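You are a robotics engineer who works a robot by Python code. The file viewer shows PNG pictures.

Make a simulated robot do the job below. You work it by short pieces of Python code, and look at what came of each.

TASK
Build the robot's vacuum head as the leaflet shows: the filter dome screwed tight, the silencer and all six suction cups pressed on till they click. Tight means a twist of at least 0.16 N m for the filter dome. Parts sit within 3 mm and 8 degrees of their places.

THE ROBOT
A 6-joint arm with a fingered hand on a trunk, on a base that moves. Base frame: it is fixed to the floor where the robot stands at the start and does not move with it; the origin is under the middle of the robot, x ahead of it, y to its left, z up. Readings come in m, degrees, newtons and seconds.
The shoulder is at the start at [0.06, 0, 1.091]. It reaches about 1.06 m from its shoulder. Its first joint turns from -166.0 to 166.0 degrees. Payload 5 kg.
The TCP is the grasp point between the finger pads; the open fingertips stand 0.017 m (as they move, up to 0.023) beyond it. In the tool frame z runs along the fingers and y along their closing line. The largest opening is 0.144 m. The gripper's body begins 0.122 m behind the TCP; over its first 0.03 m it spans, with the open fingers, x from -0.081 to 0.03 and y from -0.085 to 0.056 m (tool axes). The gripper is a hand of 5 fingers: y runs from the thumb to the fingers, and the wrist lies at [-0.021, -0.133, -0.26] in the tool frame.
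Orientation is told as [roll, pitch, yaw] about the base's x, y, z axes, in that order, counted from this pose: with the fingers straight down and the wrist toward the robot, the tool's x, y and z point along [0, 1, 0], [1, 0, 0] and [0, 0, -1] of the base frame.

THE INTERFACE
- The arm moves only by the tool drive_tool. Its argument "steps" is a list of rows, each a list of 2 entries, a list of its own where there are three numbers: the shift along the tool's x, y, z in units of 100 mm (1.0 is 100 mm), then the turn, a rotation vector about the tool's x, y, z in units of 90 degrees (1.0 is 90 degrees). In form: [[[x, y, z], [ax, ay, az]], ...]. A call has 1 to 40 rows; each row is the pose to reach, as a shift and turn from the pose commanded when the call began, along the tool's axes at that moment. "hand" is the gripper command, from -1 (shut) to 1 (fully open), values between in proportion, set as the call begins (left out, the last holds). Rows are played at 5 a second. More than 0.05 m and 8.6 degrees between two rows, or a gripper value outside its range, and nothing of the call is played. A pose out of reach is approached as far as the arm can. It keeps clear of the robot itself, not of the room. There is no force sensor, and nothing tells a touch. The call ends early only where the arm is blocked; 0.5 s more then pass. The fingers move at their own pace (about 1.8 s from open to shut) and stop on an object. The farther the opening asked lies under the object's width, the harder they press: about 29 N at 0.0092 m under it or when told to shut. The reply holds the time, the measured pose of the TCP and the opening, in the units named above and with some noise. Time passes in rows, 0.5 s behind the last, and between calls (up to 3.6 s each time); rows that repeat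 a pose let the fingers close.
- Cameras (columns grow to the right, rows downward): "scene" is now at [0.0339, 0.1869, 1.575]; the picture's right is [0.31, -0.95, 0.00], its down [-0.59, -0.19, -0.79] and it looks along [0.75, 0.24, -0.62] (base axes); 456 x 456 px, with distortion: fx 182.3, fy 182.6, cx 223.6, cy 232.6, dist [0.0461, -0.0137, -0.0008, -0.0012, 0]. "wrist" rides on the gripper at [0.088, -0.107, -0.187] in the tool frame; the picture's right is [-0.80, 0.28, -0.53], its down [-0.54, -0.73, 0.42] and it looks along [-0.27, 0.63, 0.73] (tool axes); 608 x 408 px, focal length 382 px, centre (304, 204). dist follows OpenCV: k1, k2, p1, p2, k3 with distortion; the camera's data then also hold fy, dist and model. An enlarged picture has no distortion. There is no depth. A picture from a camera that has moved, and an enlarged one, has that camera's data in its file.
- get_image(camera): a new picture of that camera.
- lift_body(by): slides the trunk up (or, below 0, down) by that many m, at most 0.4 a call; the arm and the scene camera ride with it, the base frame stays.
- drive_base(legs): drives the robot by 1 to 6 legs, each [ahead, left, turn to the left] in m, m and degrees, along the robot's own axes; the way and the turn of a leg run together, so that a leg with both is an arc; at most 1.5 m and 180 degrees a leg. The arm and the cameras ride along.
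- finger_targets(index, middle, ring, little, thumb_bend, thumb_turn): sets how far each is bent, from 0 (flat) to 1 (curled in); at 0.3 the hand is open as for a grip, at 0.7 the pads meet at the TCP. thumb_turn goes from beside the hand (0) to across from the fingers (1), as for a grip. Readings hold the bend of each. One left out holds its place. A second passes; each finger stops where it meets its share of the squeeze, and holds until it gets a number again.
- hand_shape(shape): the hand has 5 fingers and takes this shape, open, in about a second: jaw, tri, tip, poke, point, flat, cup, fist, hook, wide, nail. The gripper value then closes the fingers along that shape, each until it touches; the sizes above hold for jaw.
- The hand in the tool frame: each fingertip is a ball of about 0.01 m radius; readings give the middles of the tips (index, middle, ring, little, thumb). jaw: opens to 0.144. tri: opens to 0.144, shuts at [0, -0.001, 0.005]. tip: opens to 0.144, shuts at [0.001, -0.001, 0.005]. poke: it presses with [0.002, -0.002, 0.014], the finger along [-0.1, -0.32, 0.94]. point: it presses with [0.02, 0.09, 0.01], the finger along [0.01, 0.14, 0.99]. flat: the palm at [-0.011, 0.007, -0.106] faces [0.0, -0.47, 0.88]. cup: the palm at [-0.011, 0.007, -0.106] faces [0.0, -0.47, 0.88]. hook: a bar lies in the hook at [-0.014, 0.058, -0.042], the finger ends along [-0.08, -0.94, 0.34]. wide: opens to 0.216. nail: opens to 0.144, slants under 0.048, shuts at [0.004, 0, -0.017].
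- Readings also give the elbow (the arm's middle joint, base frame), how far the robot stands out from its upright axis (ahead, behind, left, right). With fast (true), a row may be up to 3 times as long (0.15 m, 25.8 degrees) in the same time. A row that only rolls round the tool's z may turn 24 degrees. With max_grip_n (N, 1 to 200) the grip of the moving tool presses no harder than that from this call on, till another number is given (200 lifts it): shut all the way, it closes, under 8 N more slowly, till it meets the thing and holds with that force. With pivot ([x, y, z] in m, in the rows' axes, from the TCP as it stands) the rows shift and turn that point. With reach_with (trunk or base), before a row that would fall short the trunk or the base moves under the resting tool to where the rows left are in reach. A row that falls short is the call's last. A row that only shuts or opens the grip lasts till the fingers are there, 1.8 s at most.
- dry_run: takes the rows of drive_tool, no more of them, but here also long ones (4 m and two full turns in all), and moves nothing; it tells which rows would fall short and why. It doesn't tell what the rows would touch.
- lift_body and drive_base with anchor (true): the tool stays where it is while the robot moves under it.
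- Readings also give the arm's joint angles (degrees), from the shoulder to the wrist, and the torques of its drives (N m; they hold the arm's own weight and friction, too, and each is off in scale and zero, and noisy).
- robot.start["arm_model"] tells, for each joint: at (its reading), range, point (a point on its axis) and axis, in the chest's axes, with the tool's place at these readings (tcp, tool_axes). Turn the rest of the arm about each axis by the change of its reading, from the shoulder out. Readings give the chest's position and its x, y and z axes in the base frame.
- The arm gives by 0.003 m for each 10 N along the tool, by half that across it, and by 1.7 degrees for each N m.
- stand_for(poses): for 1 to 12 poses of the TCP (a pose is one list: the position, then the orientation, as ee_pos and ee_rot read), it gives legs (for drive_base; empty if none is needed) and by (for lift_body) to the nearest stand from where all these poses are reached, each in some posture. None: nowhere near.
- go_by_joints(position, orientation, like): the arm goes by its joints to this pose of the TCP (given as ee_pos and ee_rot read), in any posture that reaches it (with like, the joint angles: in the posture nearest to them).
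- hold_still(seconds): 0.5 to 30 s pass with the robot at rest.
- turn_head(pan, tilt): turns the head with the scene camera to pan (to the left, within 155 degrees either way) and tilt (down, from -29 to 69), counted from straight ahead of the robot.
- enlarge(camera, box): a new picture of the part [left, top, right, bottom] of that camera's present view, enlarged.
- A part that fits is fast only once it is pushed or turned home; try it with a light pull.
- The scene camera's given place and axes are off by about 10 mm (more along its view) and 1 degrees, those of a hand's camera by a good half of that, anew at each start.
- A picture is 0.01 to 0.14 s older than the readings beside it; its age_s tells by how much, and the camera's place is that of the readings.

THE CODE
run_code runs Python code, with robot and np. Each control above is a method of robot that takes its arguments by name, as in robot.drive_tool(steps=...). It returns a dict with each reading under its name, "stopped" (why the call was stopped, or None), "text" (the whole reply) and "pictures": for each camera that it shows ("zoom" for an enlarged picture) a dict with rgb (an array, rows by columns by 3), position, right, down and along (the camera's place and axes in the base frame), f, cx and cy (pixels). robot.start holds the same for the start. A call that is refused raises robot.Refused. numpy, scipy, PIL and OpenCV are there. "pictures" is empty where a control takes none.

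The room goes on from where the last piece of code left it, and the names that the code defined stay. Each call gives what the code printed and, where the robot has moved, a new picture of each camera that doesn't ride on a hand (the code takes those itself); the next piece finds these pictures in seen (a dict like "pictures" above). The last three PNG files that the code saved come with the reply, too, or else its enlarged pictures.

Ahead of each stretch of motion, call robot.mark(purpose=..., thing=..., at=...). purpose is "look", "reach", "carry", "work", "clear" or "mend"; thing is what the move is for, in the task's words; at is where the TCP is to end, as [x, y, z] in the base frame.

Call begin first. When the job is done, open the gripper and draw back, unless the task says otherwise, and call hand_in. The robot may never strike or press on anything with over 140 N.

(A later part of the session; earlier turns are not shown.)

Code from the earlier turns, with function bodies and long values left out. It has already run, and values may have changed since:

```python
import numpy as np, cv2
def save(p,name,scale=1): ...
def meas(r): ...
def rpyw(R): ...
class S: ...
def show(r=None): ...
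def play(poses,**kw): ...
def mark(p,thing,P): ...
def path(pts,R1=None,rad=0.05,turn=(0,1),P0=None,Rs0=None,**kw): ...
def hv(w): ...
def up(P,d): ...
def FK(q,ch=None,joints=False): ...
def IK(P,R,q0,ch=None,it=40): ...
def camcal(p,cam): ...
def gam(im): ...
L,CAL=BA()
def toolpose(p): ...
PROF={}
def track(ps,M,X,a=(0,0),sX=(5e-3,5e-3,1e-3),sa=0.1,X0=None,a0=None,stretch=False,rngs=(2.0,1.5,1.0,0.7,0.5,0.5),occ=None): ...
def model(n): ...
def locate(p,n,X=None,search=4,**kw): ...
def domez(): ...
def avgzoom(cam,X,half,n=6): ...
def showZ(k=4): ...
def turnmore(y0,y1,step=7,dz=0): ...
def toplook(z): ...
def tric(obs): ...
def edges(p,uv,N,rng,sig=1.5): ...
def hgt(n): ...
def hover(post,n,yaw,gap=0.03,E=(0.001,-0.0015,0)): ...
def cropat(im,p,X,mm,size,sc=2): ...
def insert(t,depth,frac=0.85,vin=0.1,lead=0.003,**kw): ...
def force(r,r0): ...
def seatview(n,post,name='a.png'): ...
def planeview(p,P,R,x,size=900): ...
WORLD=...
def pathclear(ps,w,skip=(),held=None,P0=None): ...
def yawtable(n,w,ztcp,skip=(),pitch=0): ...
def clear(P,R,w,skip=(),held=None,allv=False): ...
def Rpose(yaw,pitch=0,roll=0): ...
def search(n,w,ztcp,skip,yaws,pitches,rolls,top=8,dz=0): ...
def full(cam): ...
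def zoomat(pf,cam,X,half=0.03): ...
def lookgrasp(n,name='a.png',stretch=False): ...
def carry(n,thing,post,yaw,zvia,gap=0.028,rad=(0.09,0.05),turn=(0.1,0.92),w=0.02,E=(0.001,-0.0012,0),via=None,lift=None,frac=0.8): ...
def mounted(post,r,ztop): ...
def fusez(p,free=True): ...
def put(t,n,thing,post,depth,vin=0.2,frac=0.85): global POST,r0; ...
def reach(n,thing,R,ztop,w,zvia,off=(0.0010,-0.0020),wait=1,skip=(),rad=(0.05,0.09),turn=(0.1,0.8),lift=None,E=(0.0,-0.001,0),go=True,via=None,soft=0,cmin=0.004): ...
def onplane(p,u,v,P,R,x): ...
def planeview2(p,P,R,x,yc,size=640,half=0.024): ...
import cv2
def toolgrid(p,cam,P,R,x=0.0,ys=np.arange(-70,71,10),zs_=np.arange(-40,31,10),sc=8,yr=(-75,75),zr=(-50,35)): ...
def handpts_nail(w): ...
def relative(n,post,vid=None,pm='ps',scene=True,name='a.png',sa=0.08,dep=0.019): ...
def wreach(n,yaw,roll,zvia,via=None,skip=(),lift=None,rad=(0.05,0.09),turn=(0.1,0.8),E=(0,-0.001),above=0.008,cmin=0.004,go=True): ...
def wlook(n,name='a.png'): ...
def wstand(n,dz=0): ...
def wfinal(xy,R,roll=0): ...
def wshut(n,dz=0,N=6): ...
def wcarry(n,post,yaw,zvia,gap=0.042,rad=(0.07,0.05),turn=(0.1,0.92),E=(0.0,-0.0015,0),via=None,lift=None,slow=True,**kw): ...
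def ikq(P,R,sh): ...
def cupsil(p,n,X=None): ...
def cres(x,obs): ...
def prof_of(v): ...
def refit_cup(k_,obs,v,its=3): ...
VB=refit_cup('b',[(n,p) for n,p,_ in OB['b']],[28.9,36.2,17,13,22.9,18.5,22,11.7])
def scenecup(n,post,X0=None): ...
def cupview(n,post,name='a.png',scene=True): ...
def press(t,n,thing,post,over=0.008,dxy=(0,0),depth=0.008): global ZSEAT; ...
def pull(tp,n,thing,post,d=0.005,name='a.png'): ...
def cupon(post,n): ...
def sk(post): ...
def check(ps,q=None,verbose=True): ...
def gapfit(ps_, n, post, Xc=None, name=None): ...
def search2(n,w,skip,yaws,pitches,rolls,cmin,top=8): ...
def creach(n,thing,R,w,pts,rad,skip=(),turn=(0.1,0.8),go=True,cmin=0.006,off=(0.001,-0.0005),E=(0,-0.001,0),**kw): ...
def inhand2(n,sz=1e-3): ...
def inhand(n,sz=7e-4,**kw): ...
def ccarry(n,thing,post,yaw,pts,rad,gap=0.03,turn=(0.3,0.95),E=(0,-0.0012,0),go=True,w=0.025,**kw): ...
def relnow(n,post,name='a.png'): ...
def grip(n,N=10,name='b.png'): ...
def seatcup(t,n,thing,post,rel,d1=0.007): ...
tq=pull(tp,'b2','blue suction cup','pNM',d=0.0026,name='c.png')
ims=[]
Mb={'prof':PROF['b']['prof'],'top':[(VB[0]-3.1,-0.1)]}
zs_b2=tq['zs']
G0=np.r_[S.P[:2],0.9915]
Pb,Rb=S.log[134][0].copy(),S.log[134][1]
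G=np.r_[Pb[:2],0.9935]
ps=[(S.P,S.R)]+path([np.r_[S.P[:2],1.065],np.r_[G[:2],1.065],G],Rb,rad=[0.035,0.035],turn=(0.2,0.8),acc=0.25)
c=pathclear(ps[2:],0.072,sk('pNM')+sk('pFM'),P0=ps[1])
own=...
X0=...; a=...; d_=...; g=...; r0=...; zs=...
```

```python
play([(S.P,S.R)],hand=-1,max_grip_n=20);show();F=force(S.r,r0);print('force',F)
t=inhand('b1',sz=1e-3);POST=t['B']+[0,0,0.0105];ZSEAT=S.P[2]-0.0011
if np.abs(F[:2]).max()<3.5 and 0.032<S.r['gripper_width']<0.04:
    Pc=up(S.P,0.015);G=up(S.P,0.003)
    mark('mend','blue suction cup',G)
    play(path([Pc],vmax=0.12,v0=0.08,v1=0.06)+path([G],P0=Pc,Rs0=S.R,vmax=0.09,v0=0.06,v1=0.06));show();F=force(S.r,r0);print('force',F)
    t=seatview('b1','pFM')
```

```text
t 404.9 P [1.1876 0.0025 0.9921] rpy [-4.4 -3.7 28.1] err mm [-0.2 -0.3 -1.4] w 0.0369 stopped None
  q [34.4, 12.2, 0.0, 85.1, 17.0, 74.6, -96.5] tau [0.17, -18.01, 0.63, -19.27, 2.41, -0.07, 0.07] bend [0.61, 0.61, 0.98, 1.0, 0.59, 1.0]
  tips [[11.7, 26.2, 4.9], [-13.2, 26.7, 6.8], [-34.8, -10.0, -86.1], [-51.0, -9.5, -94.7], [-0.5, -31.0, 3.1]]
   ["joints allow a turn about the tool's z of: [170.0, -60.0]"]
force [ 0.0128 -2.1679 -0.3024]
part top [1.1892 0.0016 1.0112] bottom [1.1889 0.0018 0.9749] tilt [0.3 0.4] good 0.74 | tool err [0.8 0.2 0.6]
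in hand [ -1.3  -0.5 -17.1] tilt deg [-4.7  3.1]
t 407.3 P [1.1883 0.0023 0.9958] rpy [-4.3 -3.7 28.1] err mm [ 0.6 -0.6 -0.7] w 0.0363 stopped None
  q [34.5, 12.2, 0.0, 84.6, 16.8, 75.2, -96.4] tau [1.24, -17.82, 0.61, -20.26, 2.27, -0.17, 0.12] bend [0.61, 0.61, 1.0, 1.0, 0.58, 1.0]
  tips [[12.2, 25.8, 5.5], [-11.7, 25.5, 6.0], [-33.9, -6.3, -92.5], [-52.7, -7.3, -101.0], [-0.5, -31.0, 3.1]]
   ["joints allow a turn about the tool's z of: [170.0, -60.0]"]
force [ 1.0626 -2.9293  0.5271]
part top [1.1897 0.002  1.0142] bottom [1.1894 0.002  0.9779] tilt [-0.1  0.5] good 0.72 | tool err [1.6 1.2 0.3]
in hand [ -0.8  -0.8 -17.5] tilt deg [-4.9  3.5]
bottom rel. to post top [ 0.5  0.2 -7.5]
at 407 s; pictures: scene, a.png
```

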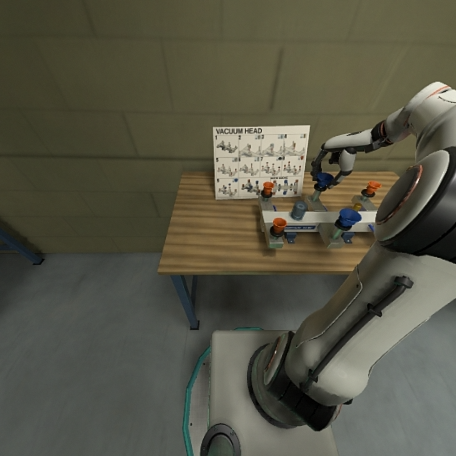

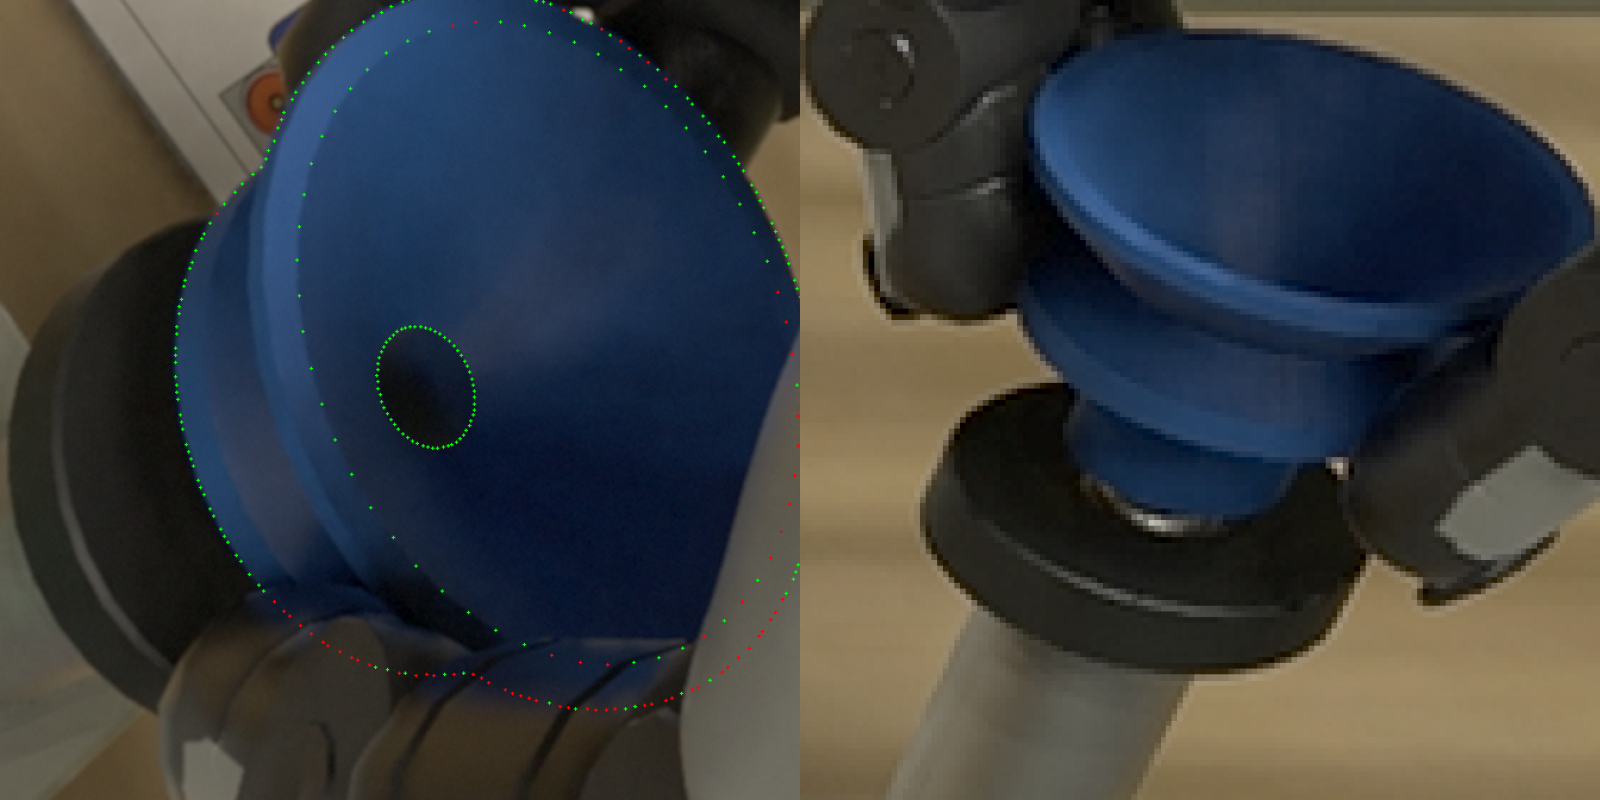

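```python
tp=press(t,'b1','blue suction cup','pFM',over=0.0095,depth=0.0066,dxy=np.array([-0.0002,0.0003]))
tq=pull(tp,'b1','blue suction cup','pFM',d=0.0027,name='c.png')
```

```text
t 408.4 P [1.1897 0.0018 0.9904] rpy [-4.7 -3.9 28.2] err mm [ 2.1 -1.3  8.8] w 0.0362 stopped None
  q [34.5, 12.0, 0.0, 85.9, 17.9, 73.7, -96.9] tau [0.77, -11.71, 0.62, -10.39, -0.64, -0.13, -0.01] bend [0.61, 0.61, 1.0, 1.0, 0.58, 1.0]
  tips [[12.7, 26.9, 6.0], [-12.9, 26.1, 6.7], [-33.9, -6.3, -92.5], [-52.7, -7.3, -101.0], [0.8, -29.2, 3.1]]
   ["joints allow a turn about the tool's z of: [180.0, -60.0]"]
force [  0.8122  -6.9553 -14.2383]
part top [1.1878 0.0018 1.0106] bottom [1.1876 0.0018 0.9743] tilt [-0.1  0.3] good 0.74 | tool err [-0.   0.3 10.4]
in hand [ -1.   -0.2 -18.7] tilt deg [-5.   3.9]
bottom rel. to post top [ -1.3  -0.  -11.1]
t 409.5 P [1.1883 0.0016 0.9914] rpy [-4.3 -3.6 28.2] err mm [ 0.8 -1.5 -2.4] w 0.0356 stopped None
  q [34.5, 12.2, 0.0, 85.2, 17.1, 74.6, -96.6] tau [1.05, -19.14, 0.8, -20.76, 2.47, -0.03, 0.14] bend [0.61, 0.61, 1.0, 1.0, 0.58, 1.0]
  tips [[12.7, 26.9, 6.0], [-11.3, 26.0, 6.1], [-33.9, -6.3, -92.5], [-52.7, -7.3, -101.0], [-0.3, -31.3, 4.6]]
   ["joints allow a turn about the tool's z of: [170.0, -60.0]"]
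force [ 0.7211 -3.4076  2.3055]
part top [1.189  0.0015 1.0104] bottom [1.1887 0.0014 0.9741] tilt [-0.1  0.4] good 0.73 | tool err [ 1.3  0.4 -1.1]
in hand [ -0.6  -0.7 -17.8] tilt deg [-4.8  3.7]
scene: rose by 0.1 mm, across 0.1; good 0.32 0.33 | seat vs nominal 0.7
wrist: rose by -0.2
at 409 s; pictures: scene, a.png, c.png
```

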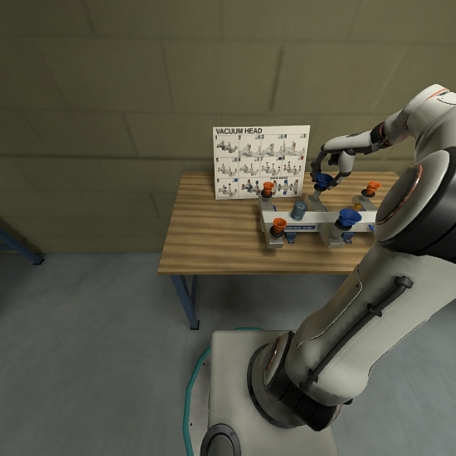

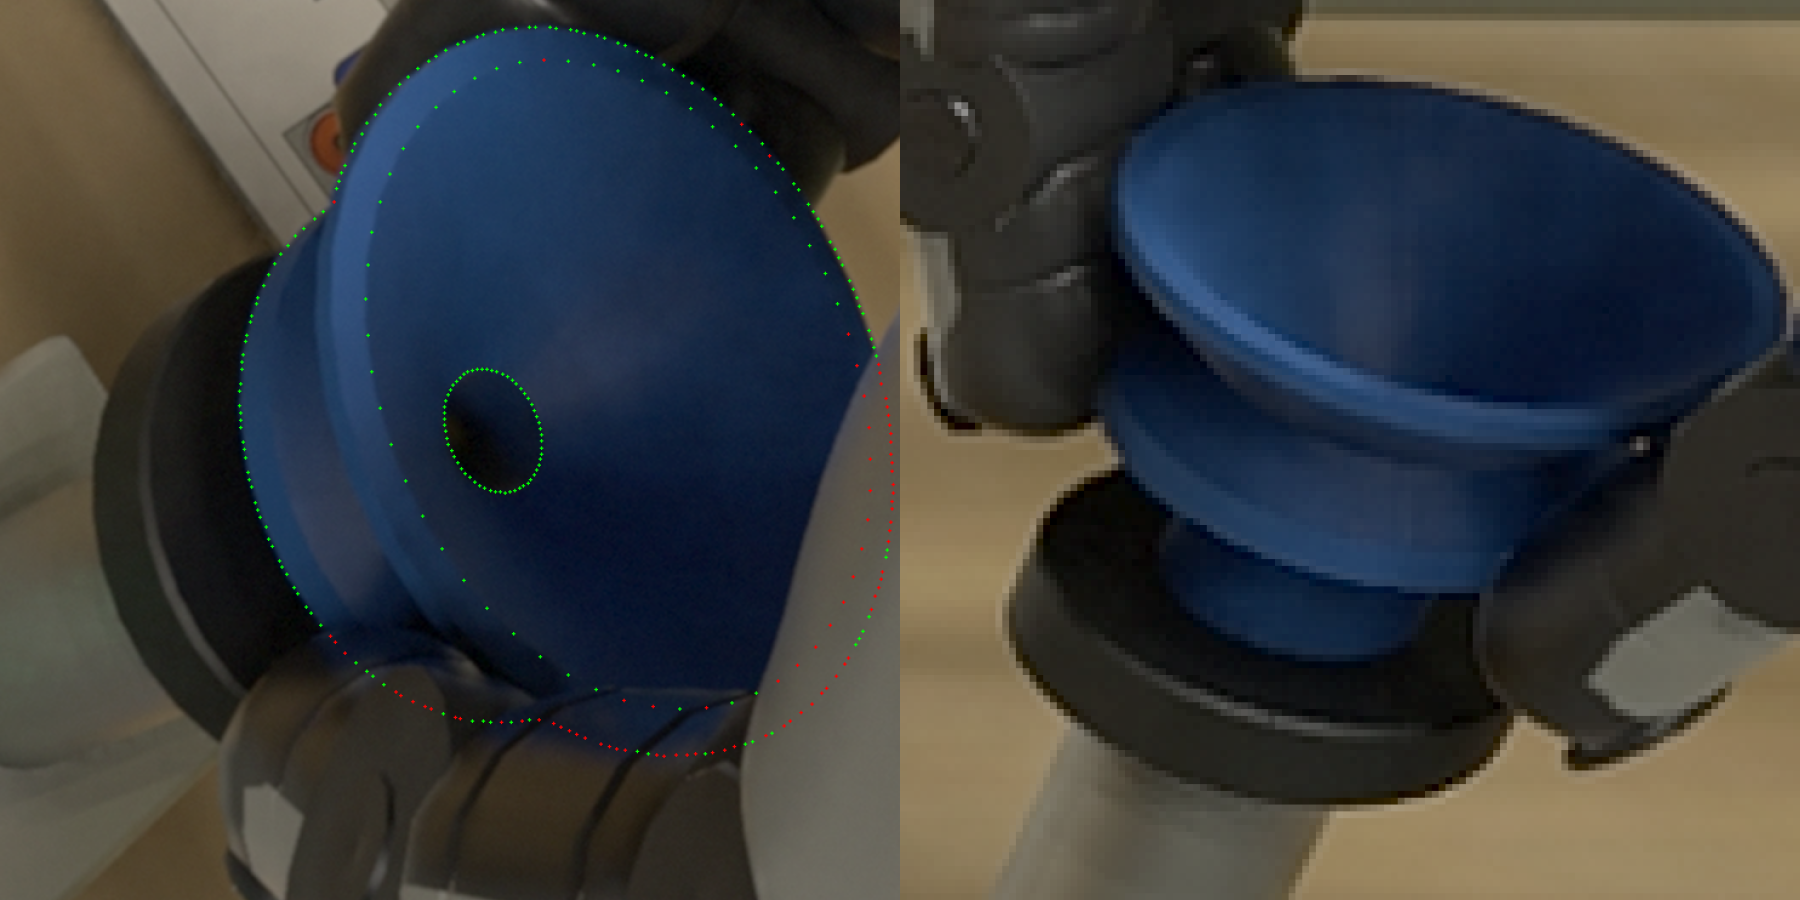

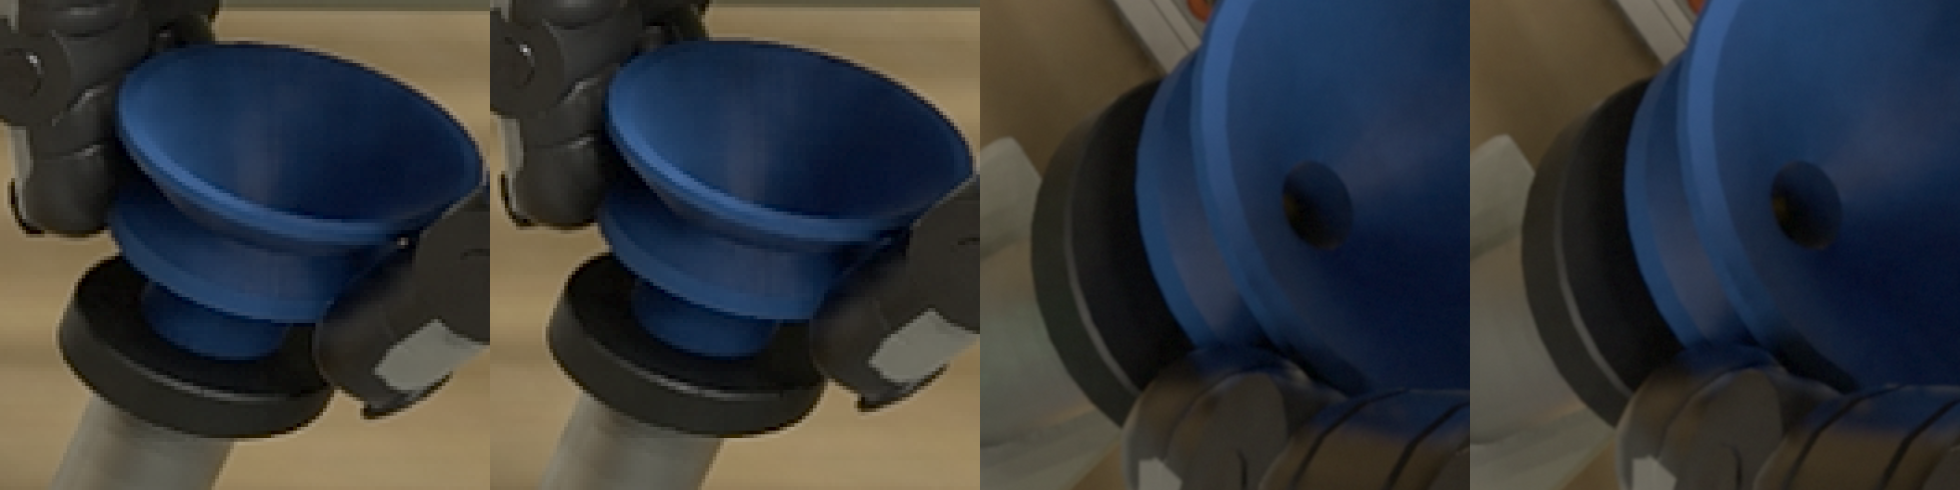

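```python
pf=full('scene');print(camcal(pf,'scene'))
print(rpyw(S.R))
from PIL import Image
Image.fromarray(cv2.resize(pf['rgb'],None,fx=2,fy=2)).save('s.png')
```

```text
(array([[ 0.9999,  0.0028,  0.0143],
       [-0.0074, -0.7488,  0.6628],
       [ 0.0126, -0.6628, -0.7487]]), array([ 0.8077, -0.5948,  1.3778]))
[-4.6657 -3.7842 28.1597]
at 409 s; pictures: s.png
```

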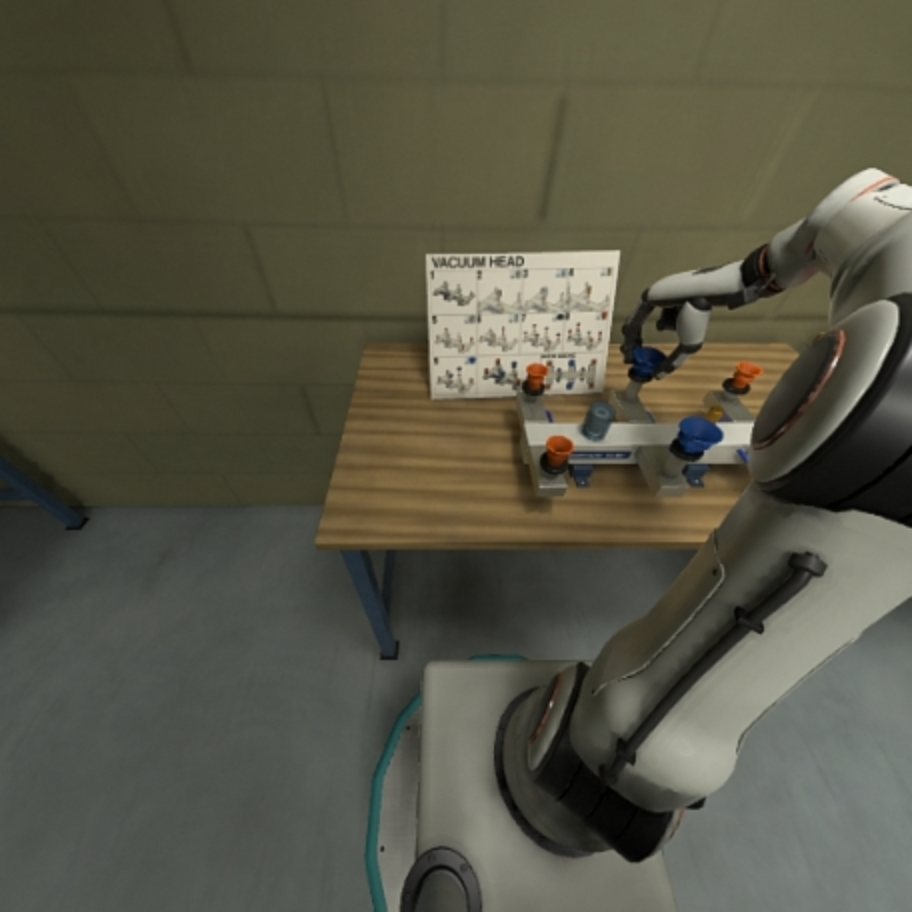

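```python
AM=robot.start['arm_model']
cam=camcal(pf,'scene')[1]
def segd(a,b,c,d):
    s=np.linspace(0,1,40)[:,None];A=a+(b-a)*s;B=c+(d-c)*s
    return np.linalg.norm(A[:,None]-B[None],axis=2).min()
def occl(q):
    P,R,js=FK(q,None,True);pts=[j[0] for j in js]
    segs=[(pts[1],pts[2],0.075),(pts[2],pts[3],0.07),(pts[3],pts[4],0.06),(pts[4],pts[5],0.055),(pts[5],P-0.1*R[:,2],0.06),(P-0.1*R[:,2],P,0.07)]
    return {k:round(1000*min(segd(cam,L[k]+[0,0,0.01],a,b)-r for a,b,r in segs)) for k in ('pFL','pNL','pFM','pNM','pFR','pNR','pfil','psil')}
q0=np.array(S.r['joint angles']);print('now',occl(q0))
for G,yaw in [((1.19,0.0,1.12),28),((1.25,-0.08,1.15),15),((1.30,-0.1,1.15),0),((1.35,-0.1,1.15),0),((1.35,-0.15,1.15),-10),((1.42,-0.12,1.15),-10),((1.45,-0.2,1.13),-15),((1.2,-0.15,1.2),20),((1.0,-0.1,1.15),28),((1.3,-0.2,1.2),0),((1.5,-0.15,1.12),-10)]:
    q,e,s=IK(np.array(G),Rpose(yaw),q0);print(G,yaw,np.round(q),'%.4f'%e,occl(q))
```

```text
now {'pFL': 99, 'pNL': 70, 'pFM': -67, 'pNM': 0, 'pFR': -3, 'pNR': -48, 'pfil': 55, 'psil': -1}
(1.19, 0.0, 1.12) 28 [ 34.  21.   0.  54.  -0. 104. -91.] 0.0000 {'pFL': 111, 'pNL': 75, 'pFM': 40, 'pNM': -7, 'pFR': -12, 'pNR': -65, 'pfil': 57, 'psil': -9}
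(1.25, -0.08, 1.15) 15 [ 43.  12.   0.  62.  -1. 103. -87.] 0.0000 {'pFL': 115, 'pNL': 84, 'pFM': 61, 'pNM': 16, 'pFR': 15, 'pNR': -34, 'pfil': 70, 'psil': 15}
(1.3, -0.1, 1.15) 0 [ 47.  10.   0.  64.  -2.  95. -75.] 0.0000 {'pFL': 116, 'pNL': 87, 'pFM': 66, 'pNM': 22, 'pFR': 21, 'pNR': -25, 'pfil': 74, 'psil': 22}
(1.35, -0.1, 1.15) 0 [ 51.  18.   0.  54.  -3. 101. -79.] 0.0000 {'pFL': 142, 'pNL': 104, 'pFM': 85, 'pNM': 32, 'pFR': 33, 'pNR': -22, 'pfil': 91, 'psil': 32}
(1.35, -0.15, 1.15) -10 [ 54.   8.   0.  67.  -2.  93. -71.] 0.0000 {'pFL': 118, 'pNL': 91, 'pFM': 73, 'pNM': 30, 'pFR': 31, 'pNR': -14, 'pfil': 79, 'psil': 30}
(1.42, -0.12, 1.15) -10 [ 56.  24.   0.  46.  -5. 101. -74.] 0.0000 {'pFL': 166, 'pNL': 122, 'pFM': 107, 'pNM': 47, 'pFR': 51, 'pNR': -11, 'pfil': 111, 'psil': 48}
(1.45, -0.2, 1.13) -15 [ 64.  16.   0.  59.  -1.  95. -77.] 0.0000 {'pFL': 160, 'pNL': 121, 'pFM': 109, 'pNM': 57, 'pFR': 61, 'pNR': 6, 'pfil': 112, 'psil': 58}
(1.2, -0.15, 1.2) 20 [ 46.   2.   0.  66.  -5. 115. -96.] 0.0000 {'pFL': 93, 'pNL': 72, 'pFM': 54, 'pNM': 18, 'pFR': 18, 'pNR': -21, 'pfil': 60, 'psil': 18}
(1.0, -0.1, 1.15) 28 [ 18.  -9.   0.  85.  -1.  92. -74.] 0.0000 {'pFL': 42, 'pNL': 58, 'pFM': 35, 'pNM': 14, 'pFR': 2, 'pNR': -21, 'pfil': 47, 'psil': 11}
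(1.3, -0.2, 1.2) 0 [ 57.   3.   0.  65.  -5. 109. -86.] 0.0000 {'pFL': 105, 'pNL': 82, 'pFM': 65, 'pNM': 29, 'pFR': 29, 'pNR': -10, 'pfil': 71, 'psil': 29}
(1.5, -0.15, 1.12) -10 [ 63.  36.   0.  31.  -6. 107. -81.] 0.0000 {'pFL': 211, 'pNL': 153, 'pFM': 152, 'pNM': 79, 'pFR': 90, 'pNR': 14, 'pfil': 148, 'psil': 81}
at 409 s; pictures: none, as the robot has not moved
```

```python
G0=np.r_[S.P[:2],0.9900]
G=np.array([1.33,-0.15,1.15]);Rend=Rpose(-5)
ps=path([up(G0,0.085),G],Rend,rad=0.05,turn=(0.3,1),P0=G0,Rs0=S.R)
ok=check([(G0,S.R)]+ps);pathclear(ps,0.075,sk('pFM'),P0=(G0,S.R))
assert ok
mark('clear','blue suction cup',G)
play([(G0,S.R)]);show();print(force(S.r,r0))
play([(G0,S.R)]+ps,hand=hv(0.078));show()
```

```text
rows 11 ik err 0.0000 min sv 0.066 max step [4. 2. 0. 5. 3. 5. 4.] end [ 53.   7.   0.  68.  -1.  95. -76.] min j2 7 min j6 74 j4 68..86
least clearance 68 mm to armM
t 410.1 P [1.1883 0.0015 0.9909] rpy [-4.5 -3.7 28.2] err mm [ 0.8 -1.6  0.9] w 0.0357 stopped None
  q [34.5, 12.2, 0.0, 85.4, 17.3, 74.3, -96.6] tau [1.52, -17.25, 0.73, -17.77, 1.48, -0.06, 0.07] bend [0.61, 0.61, 1.0, 1.0, 0.58, 1.0]
  tips [[11.1, 26.0, 5.9], [-11.3, 26.0, 6.1], [-33.9, -6.3, -92.5], [-52.7, -7.3, -101.0], [-0.3, -31.3, 4.6]]
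   ["joints allow a turn about the tool's z of: [180.0, -60.0]"]
[ 1.1782 -5.274  -2.0283]
t 414.0 P [ 1.3328 -0.1526  1.1494] rpy [ 0.1 -0.1 -5.1] err mm [ 2.8 -2.6 -0.6] w 0.0783 stopped None
  q [53.9, 6.9, 0.0, 68.3, -1.3, 95.4, -76.4] tau [-1.2, -15.36, 0.68, -19.95, 2.3, -0.56, 0.12] bend [0.48, 0.49, 0.95, 0.96, 0.48, 1.0]
  tips [[12.2, 48.6, 5.8], [-13.2, 48.0, 4.9], [-35.2, -9.7, -78.5], [-51.9, -12.2, -87.6], [0.2, -50.6, 3.8]]
   ["joints allow a turn about the tool's z of: [130.0, -50.0]"]
at 414 s; pictures: scene
```

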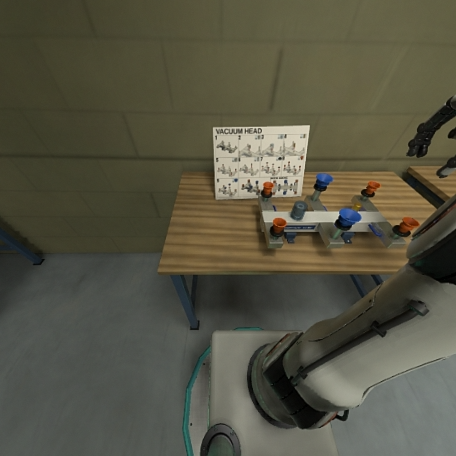

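```python
ims=[]
for post,n in [('pFL','o2'),('pFM','b1'),('pFR','o4'),('pNL','o1'),('pNM','b2'),('pNR','o3')]:
    zs=avgzoom('scene',L[post]+[0,0,0.005],0.05,6);X0=L[post]+[0,0,hgt(n)-0.012]
    try:
        a=locate(zs,n,X0);d_=L[post]-camcal(zs,'scene')[1];g=d_[:2]/d_[2]
        print(post,'seat %.2f'%(-1000*((a['X']-X0)[:2]@g)/(g@g)),'good %.2f'%a['good'])
    except Exception as e: print(post,e)
    ims.append(cropat(gam(zs['rgb']),zs,L[post]+[0,0,0.0],45,490,1))
save(np.vstack([np.hstack(ims[:3]),np.hstack(ims[3:])]),'a.png')
ims=[]
for k,X in [('sil',np.array([1.2887,-0.0961,0.945])),('dome',np.array([1.0892,-0.0973,0.945]))]:
    zs=avgzoom('scene',X,0.055,6);ims.append(cropat(gam(zs['rgb']),zs,X,50,600,1))
save(np.hstack(ims),'b.png')
pw=full('wrist');save(cv2.resize(gam(pw['rgb']),None,fx=2,fy=2),'c.png')
```

```text
pFL seat 1.11 good 0.63
pFM seat 0.83 good 0.39
pFR seat 0.98 good 0.48
pNL seat 1.28 good 0.39
pNM seat 0.49 good 0.48
pNR seat 0.93 good 0.40
at 414 s; pictures: a.png, b.png, c.png
```

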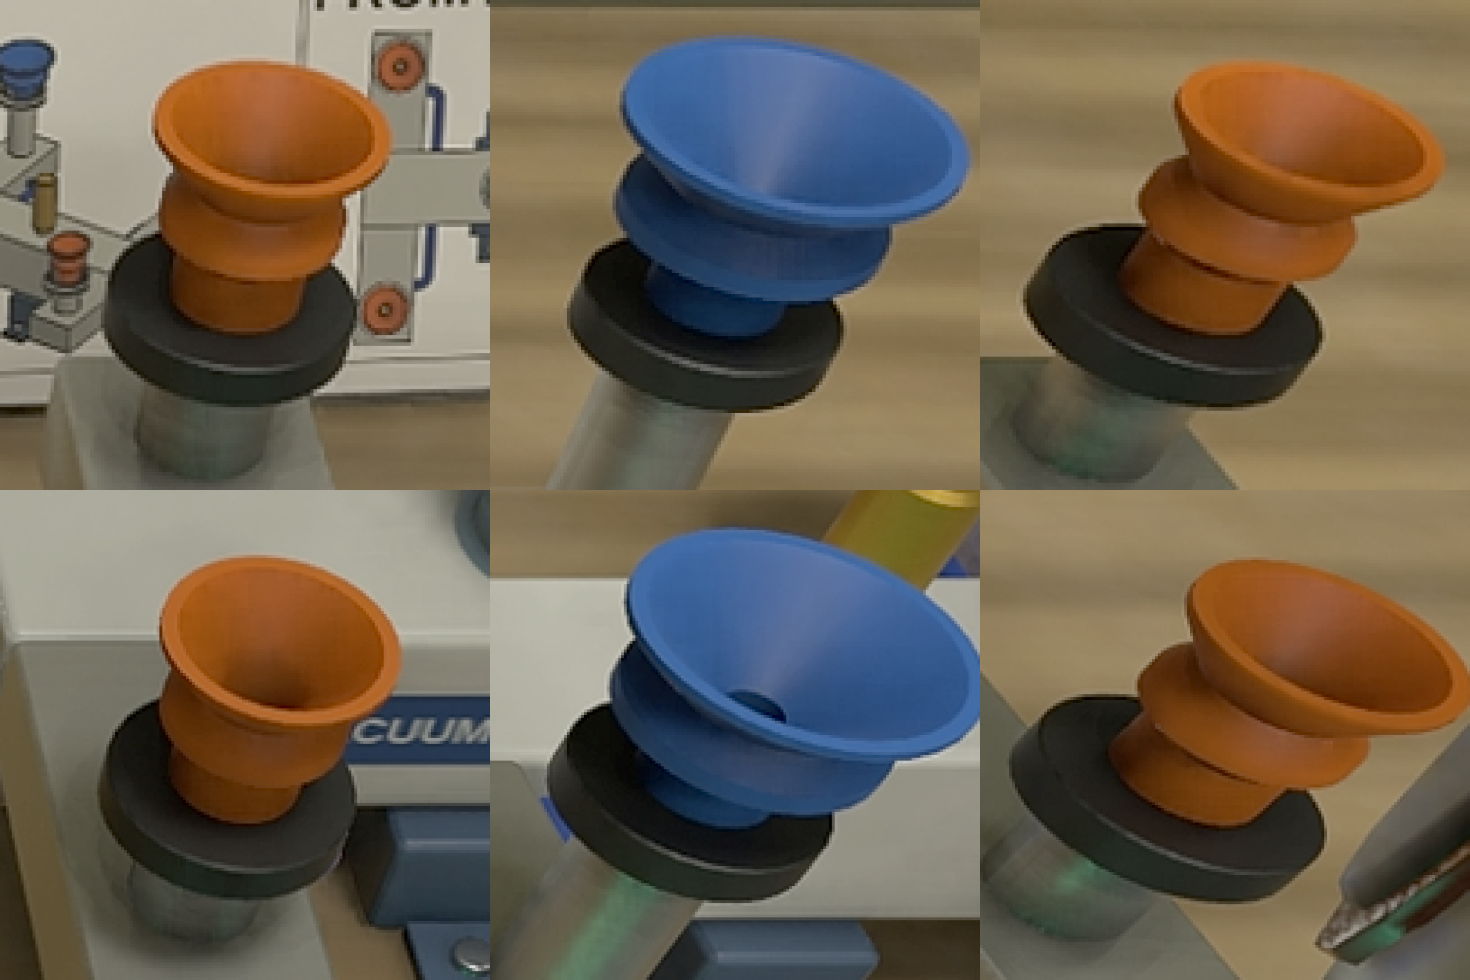

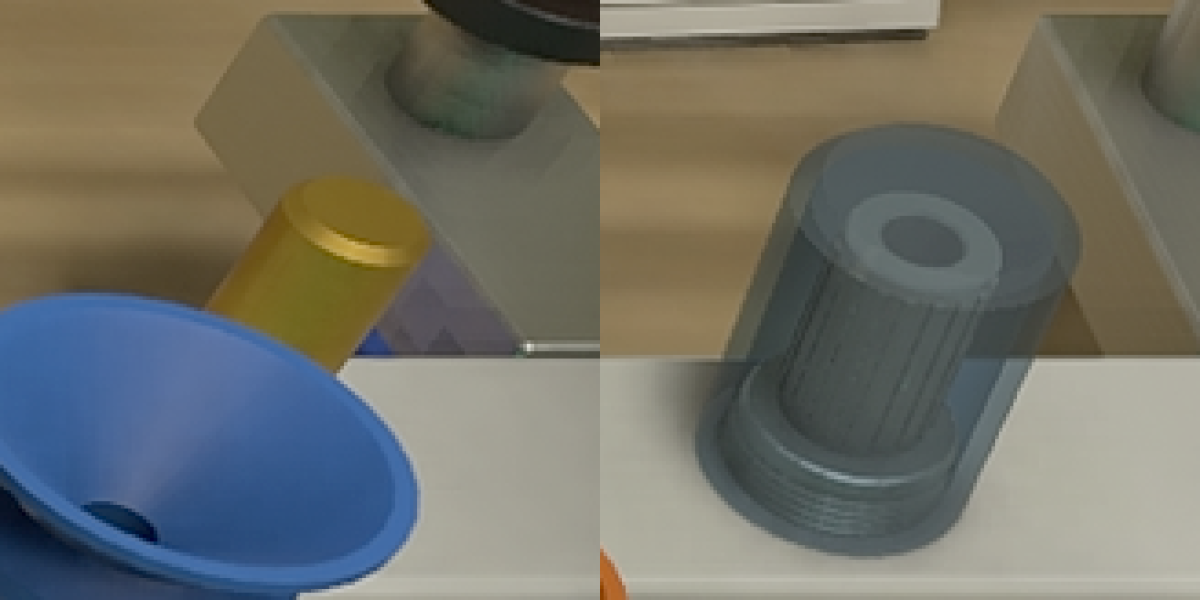

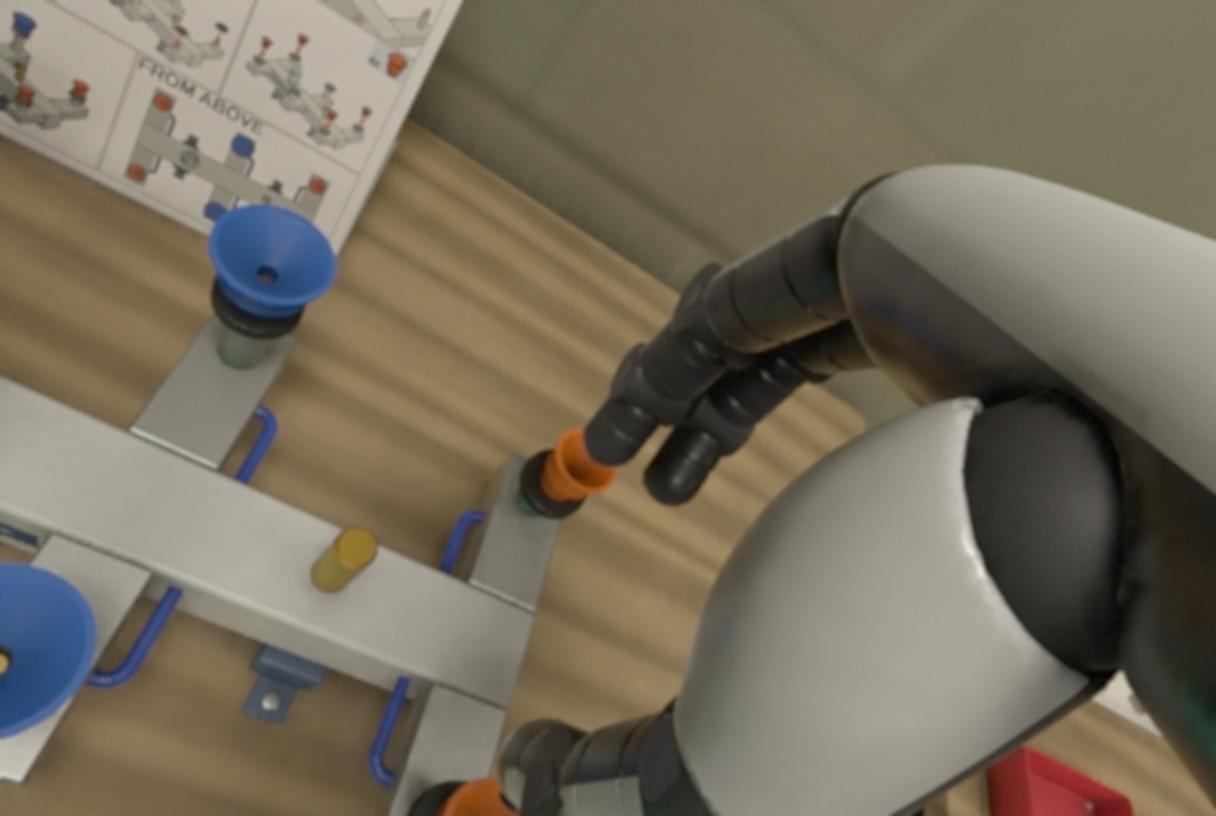

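```python
print(model('sil')['prof'],hgt('sil'))
X0=np.array([1.2887,-0.0961,0.9635])
zs=avgzoom('scene',X0-[0,0,0.01],0.05,8)
a=locate(zs,'sil',X0);d_=X0-camcal(zs,'scene')[1];g=d_[:2]/d_[2]
print('scene seat %.2f'%(-1000*((a['X']-X0)[:2]@g)/(g@g)),a['good'],a['X'])
zw=avgzoom('wrist',X0-[0,0,0.018],0.04,8)
b=locate(zw,'sil',X0);print('wrist',b['X'],b['good'])
A=cv2.resize(gam(zw['rgb']),(800,800));B=cv2.resize(a['vis'],(400,400));C=cv2.resize(b['vis'],(400,400))
save(np.hstack([A,np.vstack([B,C])]),'a.png')
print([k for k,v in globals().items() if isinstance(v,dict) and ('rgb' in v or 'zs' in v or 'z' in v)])
```

```text
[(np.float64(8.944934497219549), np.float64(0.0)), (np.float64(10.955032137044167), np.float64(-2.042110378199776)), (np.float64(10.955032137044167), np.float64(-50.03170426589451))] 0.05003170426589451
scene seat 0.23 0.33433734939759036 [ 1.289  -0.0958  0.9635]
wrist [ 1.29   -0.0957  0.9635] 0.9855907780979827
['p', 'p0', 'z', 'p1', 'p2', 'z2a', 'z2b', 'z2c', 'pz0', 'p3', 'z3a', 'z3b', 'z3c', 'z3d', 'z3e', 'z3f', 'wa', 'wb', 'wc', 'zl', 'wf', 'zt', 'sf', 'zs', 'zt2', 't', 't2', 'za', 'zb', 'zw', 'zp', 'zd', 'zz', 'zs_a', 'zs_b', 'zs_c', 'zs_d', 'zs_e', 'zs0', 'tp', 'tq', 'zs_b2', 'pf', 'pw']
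at 414 s; pictures: a.png
```

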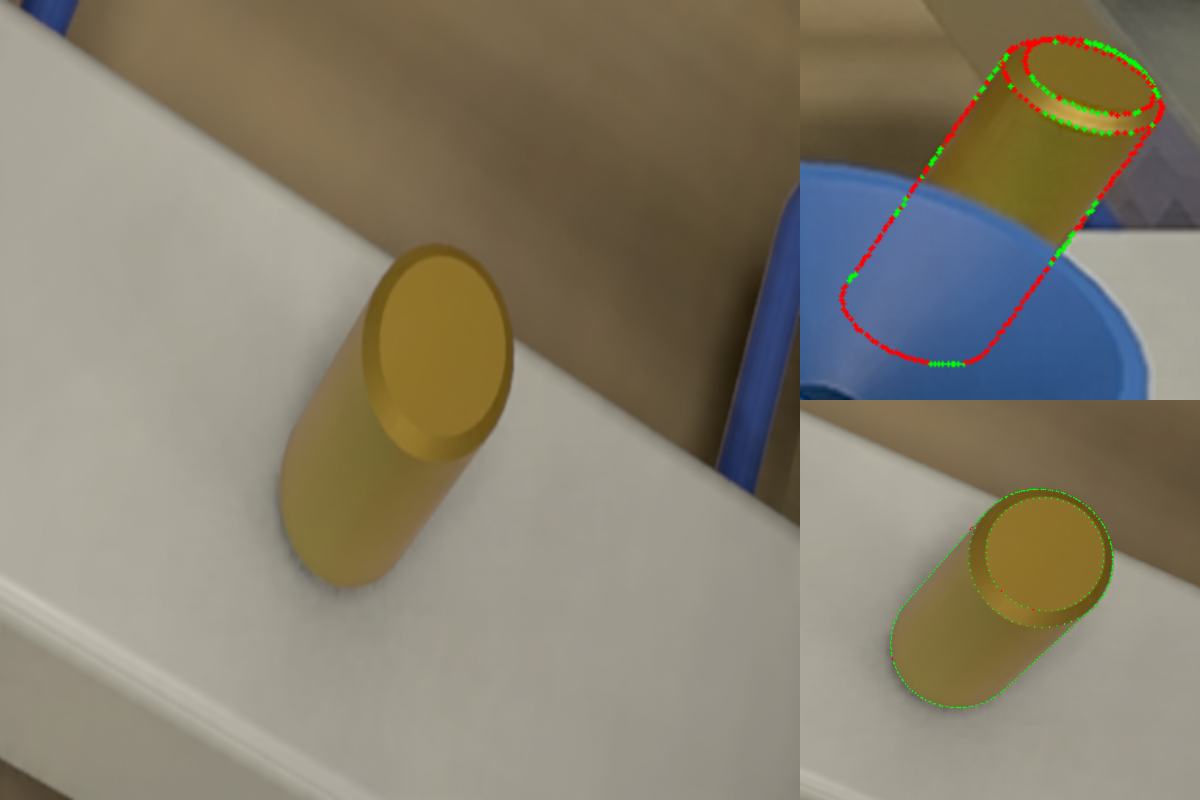

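```python
z1=robot.enlarge(camera='scene',box=[208,120,314,204])['pictures']['zoom']['rgb']
z2=robot.enlarge(camera='scene',box=[250,160,430,260])['pictures']['zoom']['rgb']
save(cv2.resize(gam(z1),None,fx=2.5,fy=2.5,interpolation=cv2.INTER_CUBIC),'a.png');save(cv2.resize(gam(z2),None,fx=2.5,fy=2.5,interpolation=cv2.INTER_CUBIC),'b.png')
```

```text
at 414 s; pictures: a.png, b.png
```

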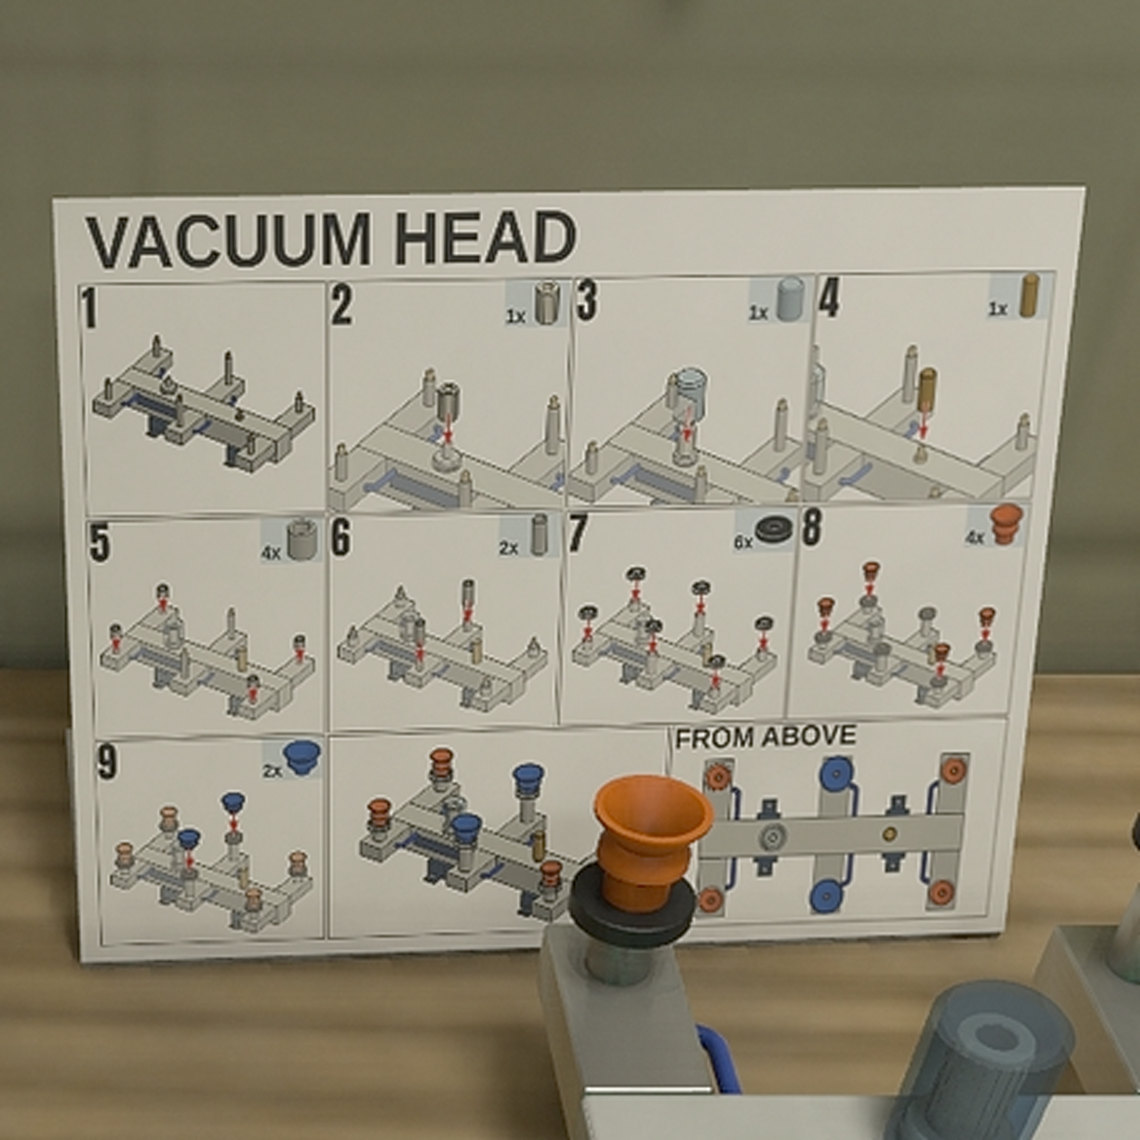

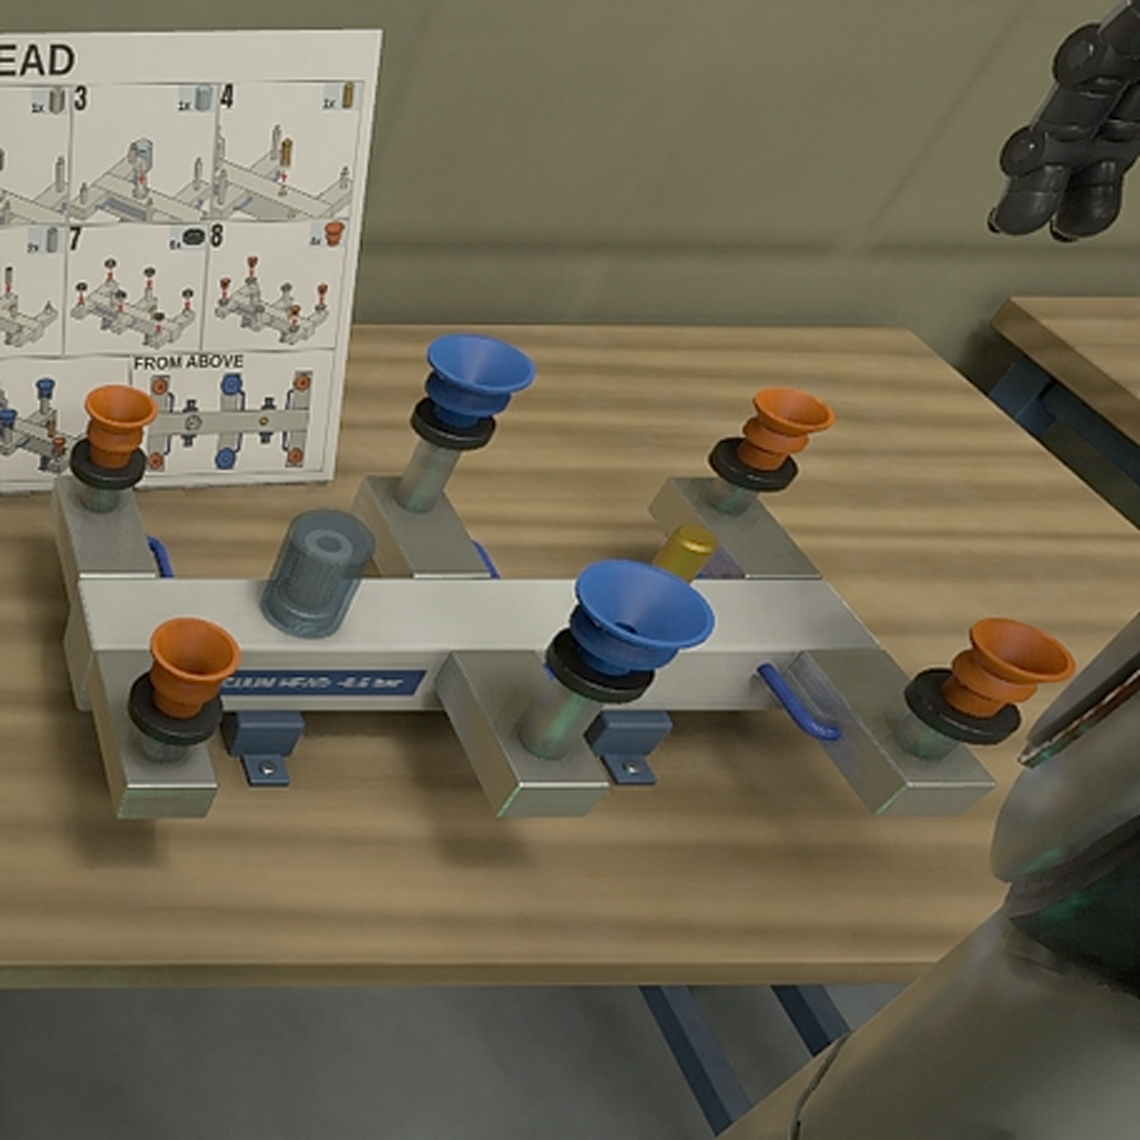

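Request:
hand_in()

```text
Handed in.
```

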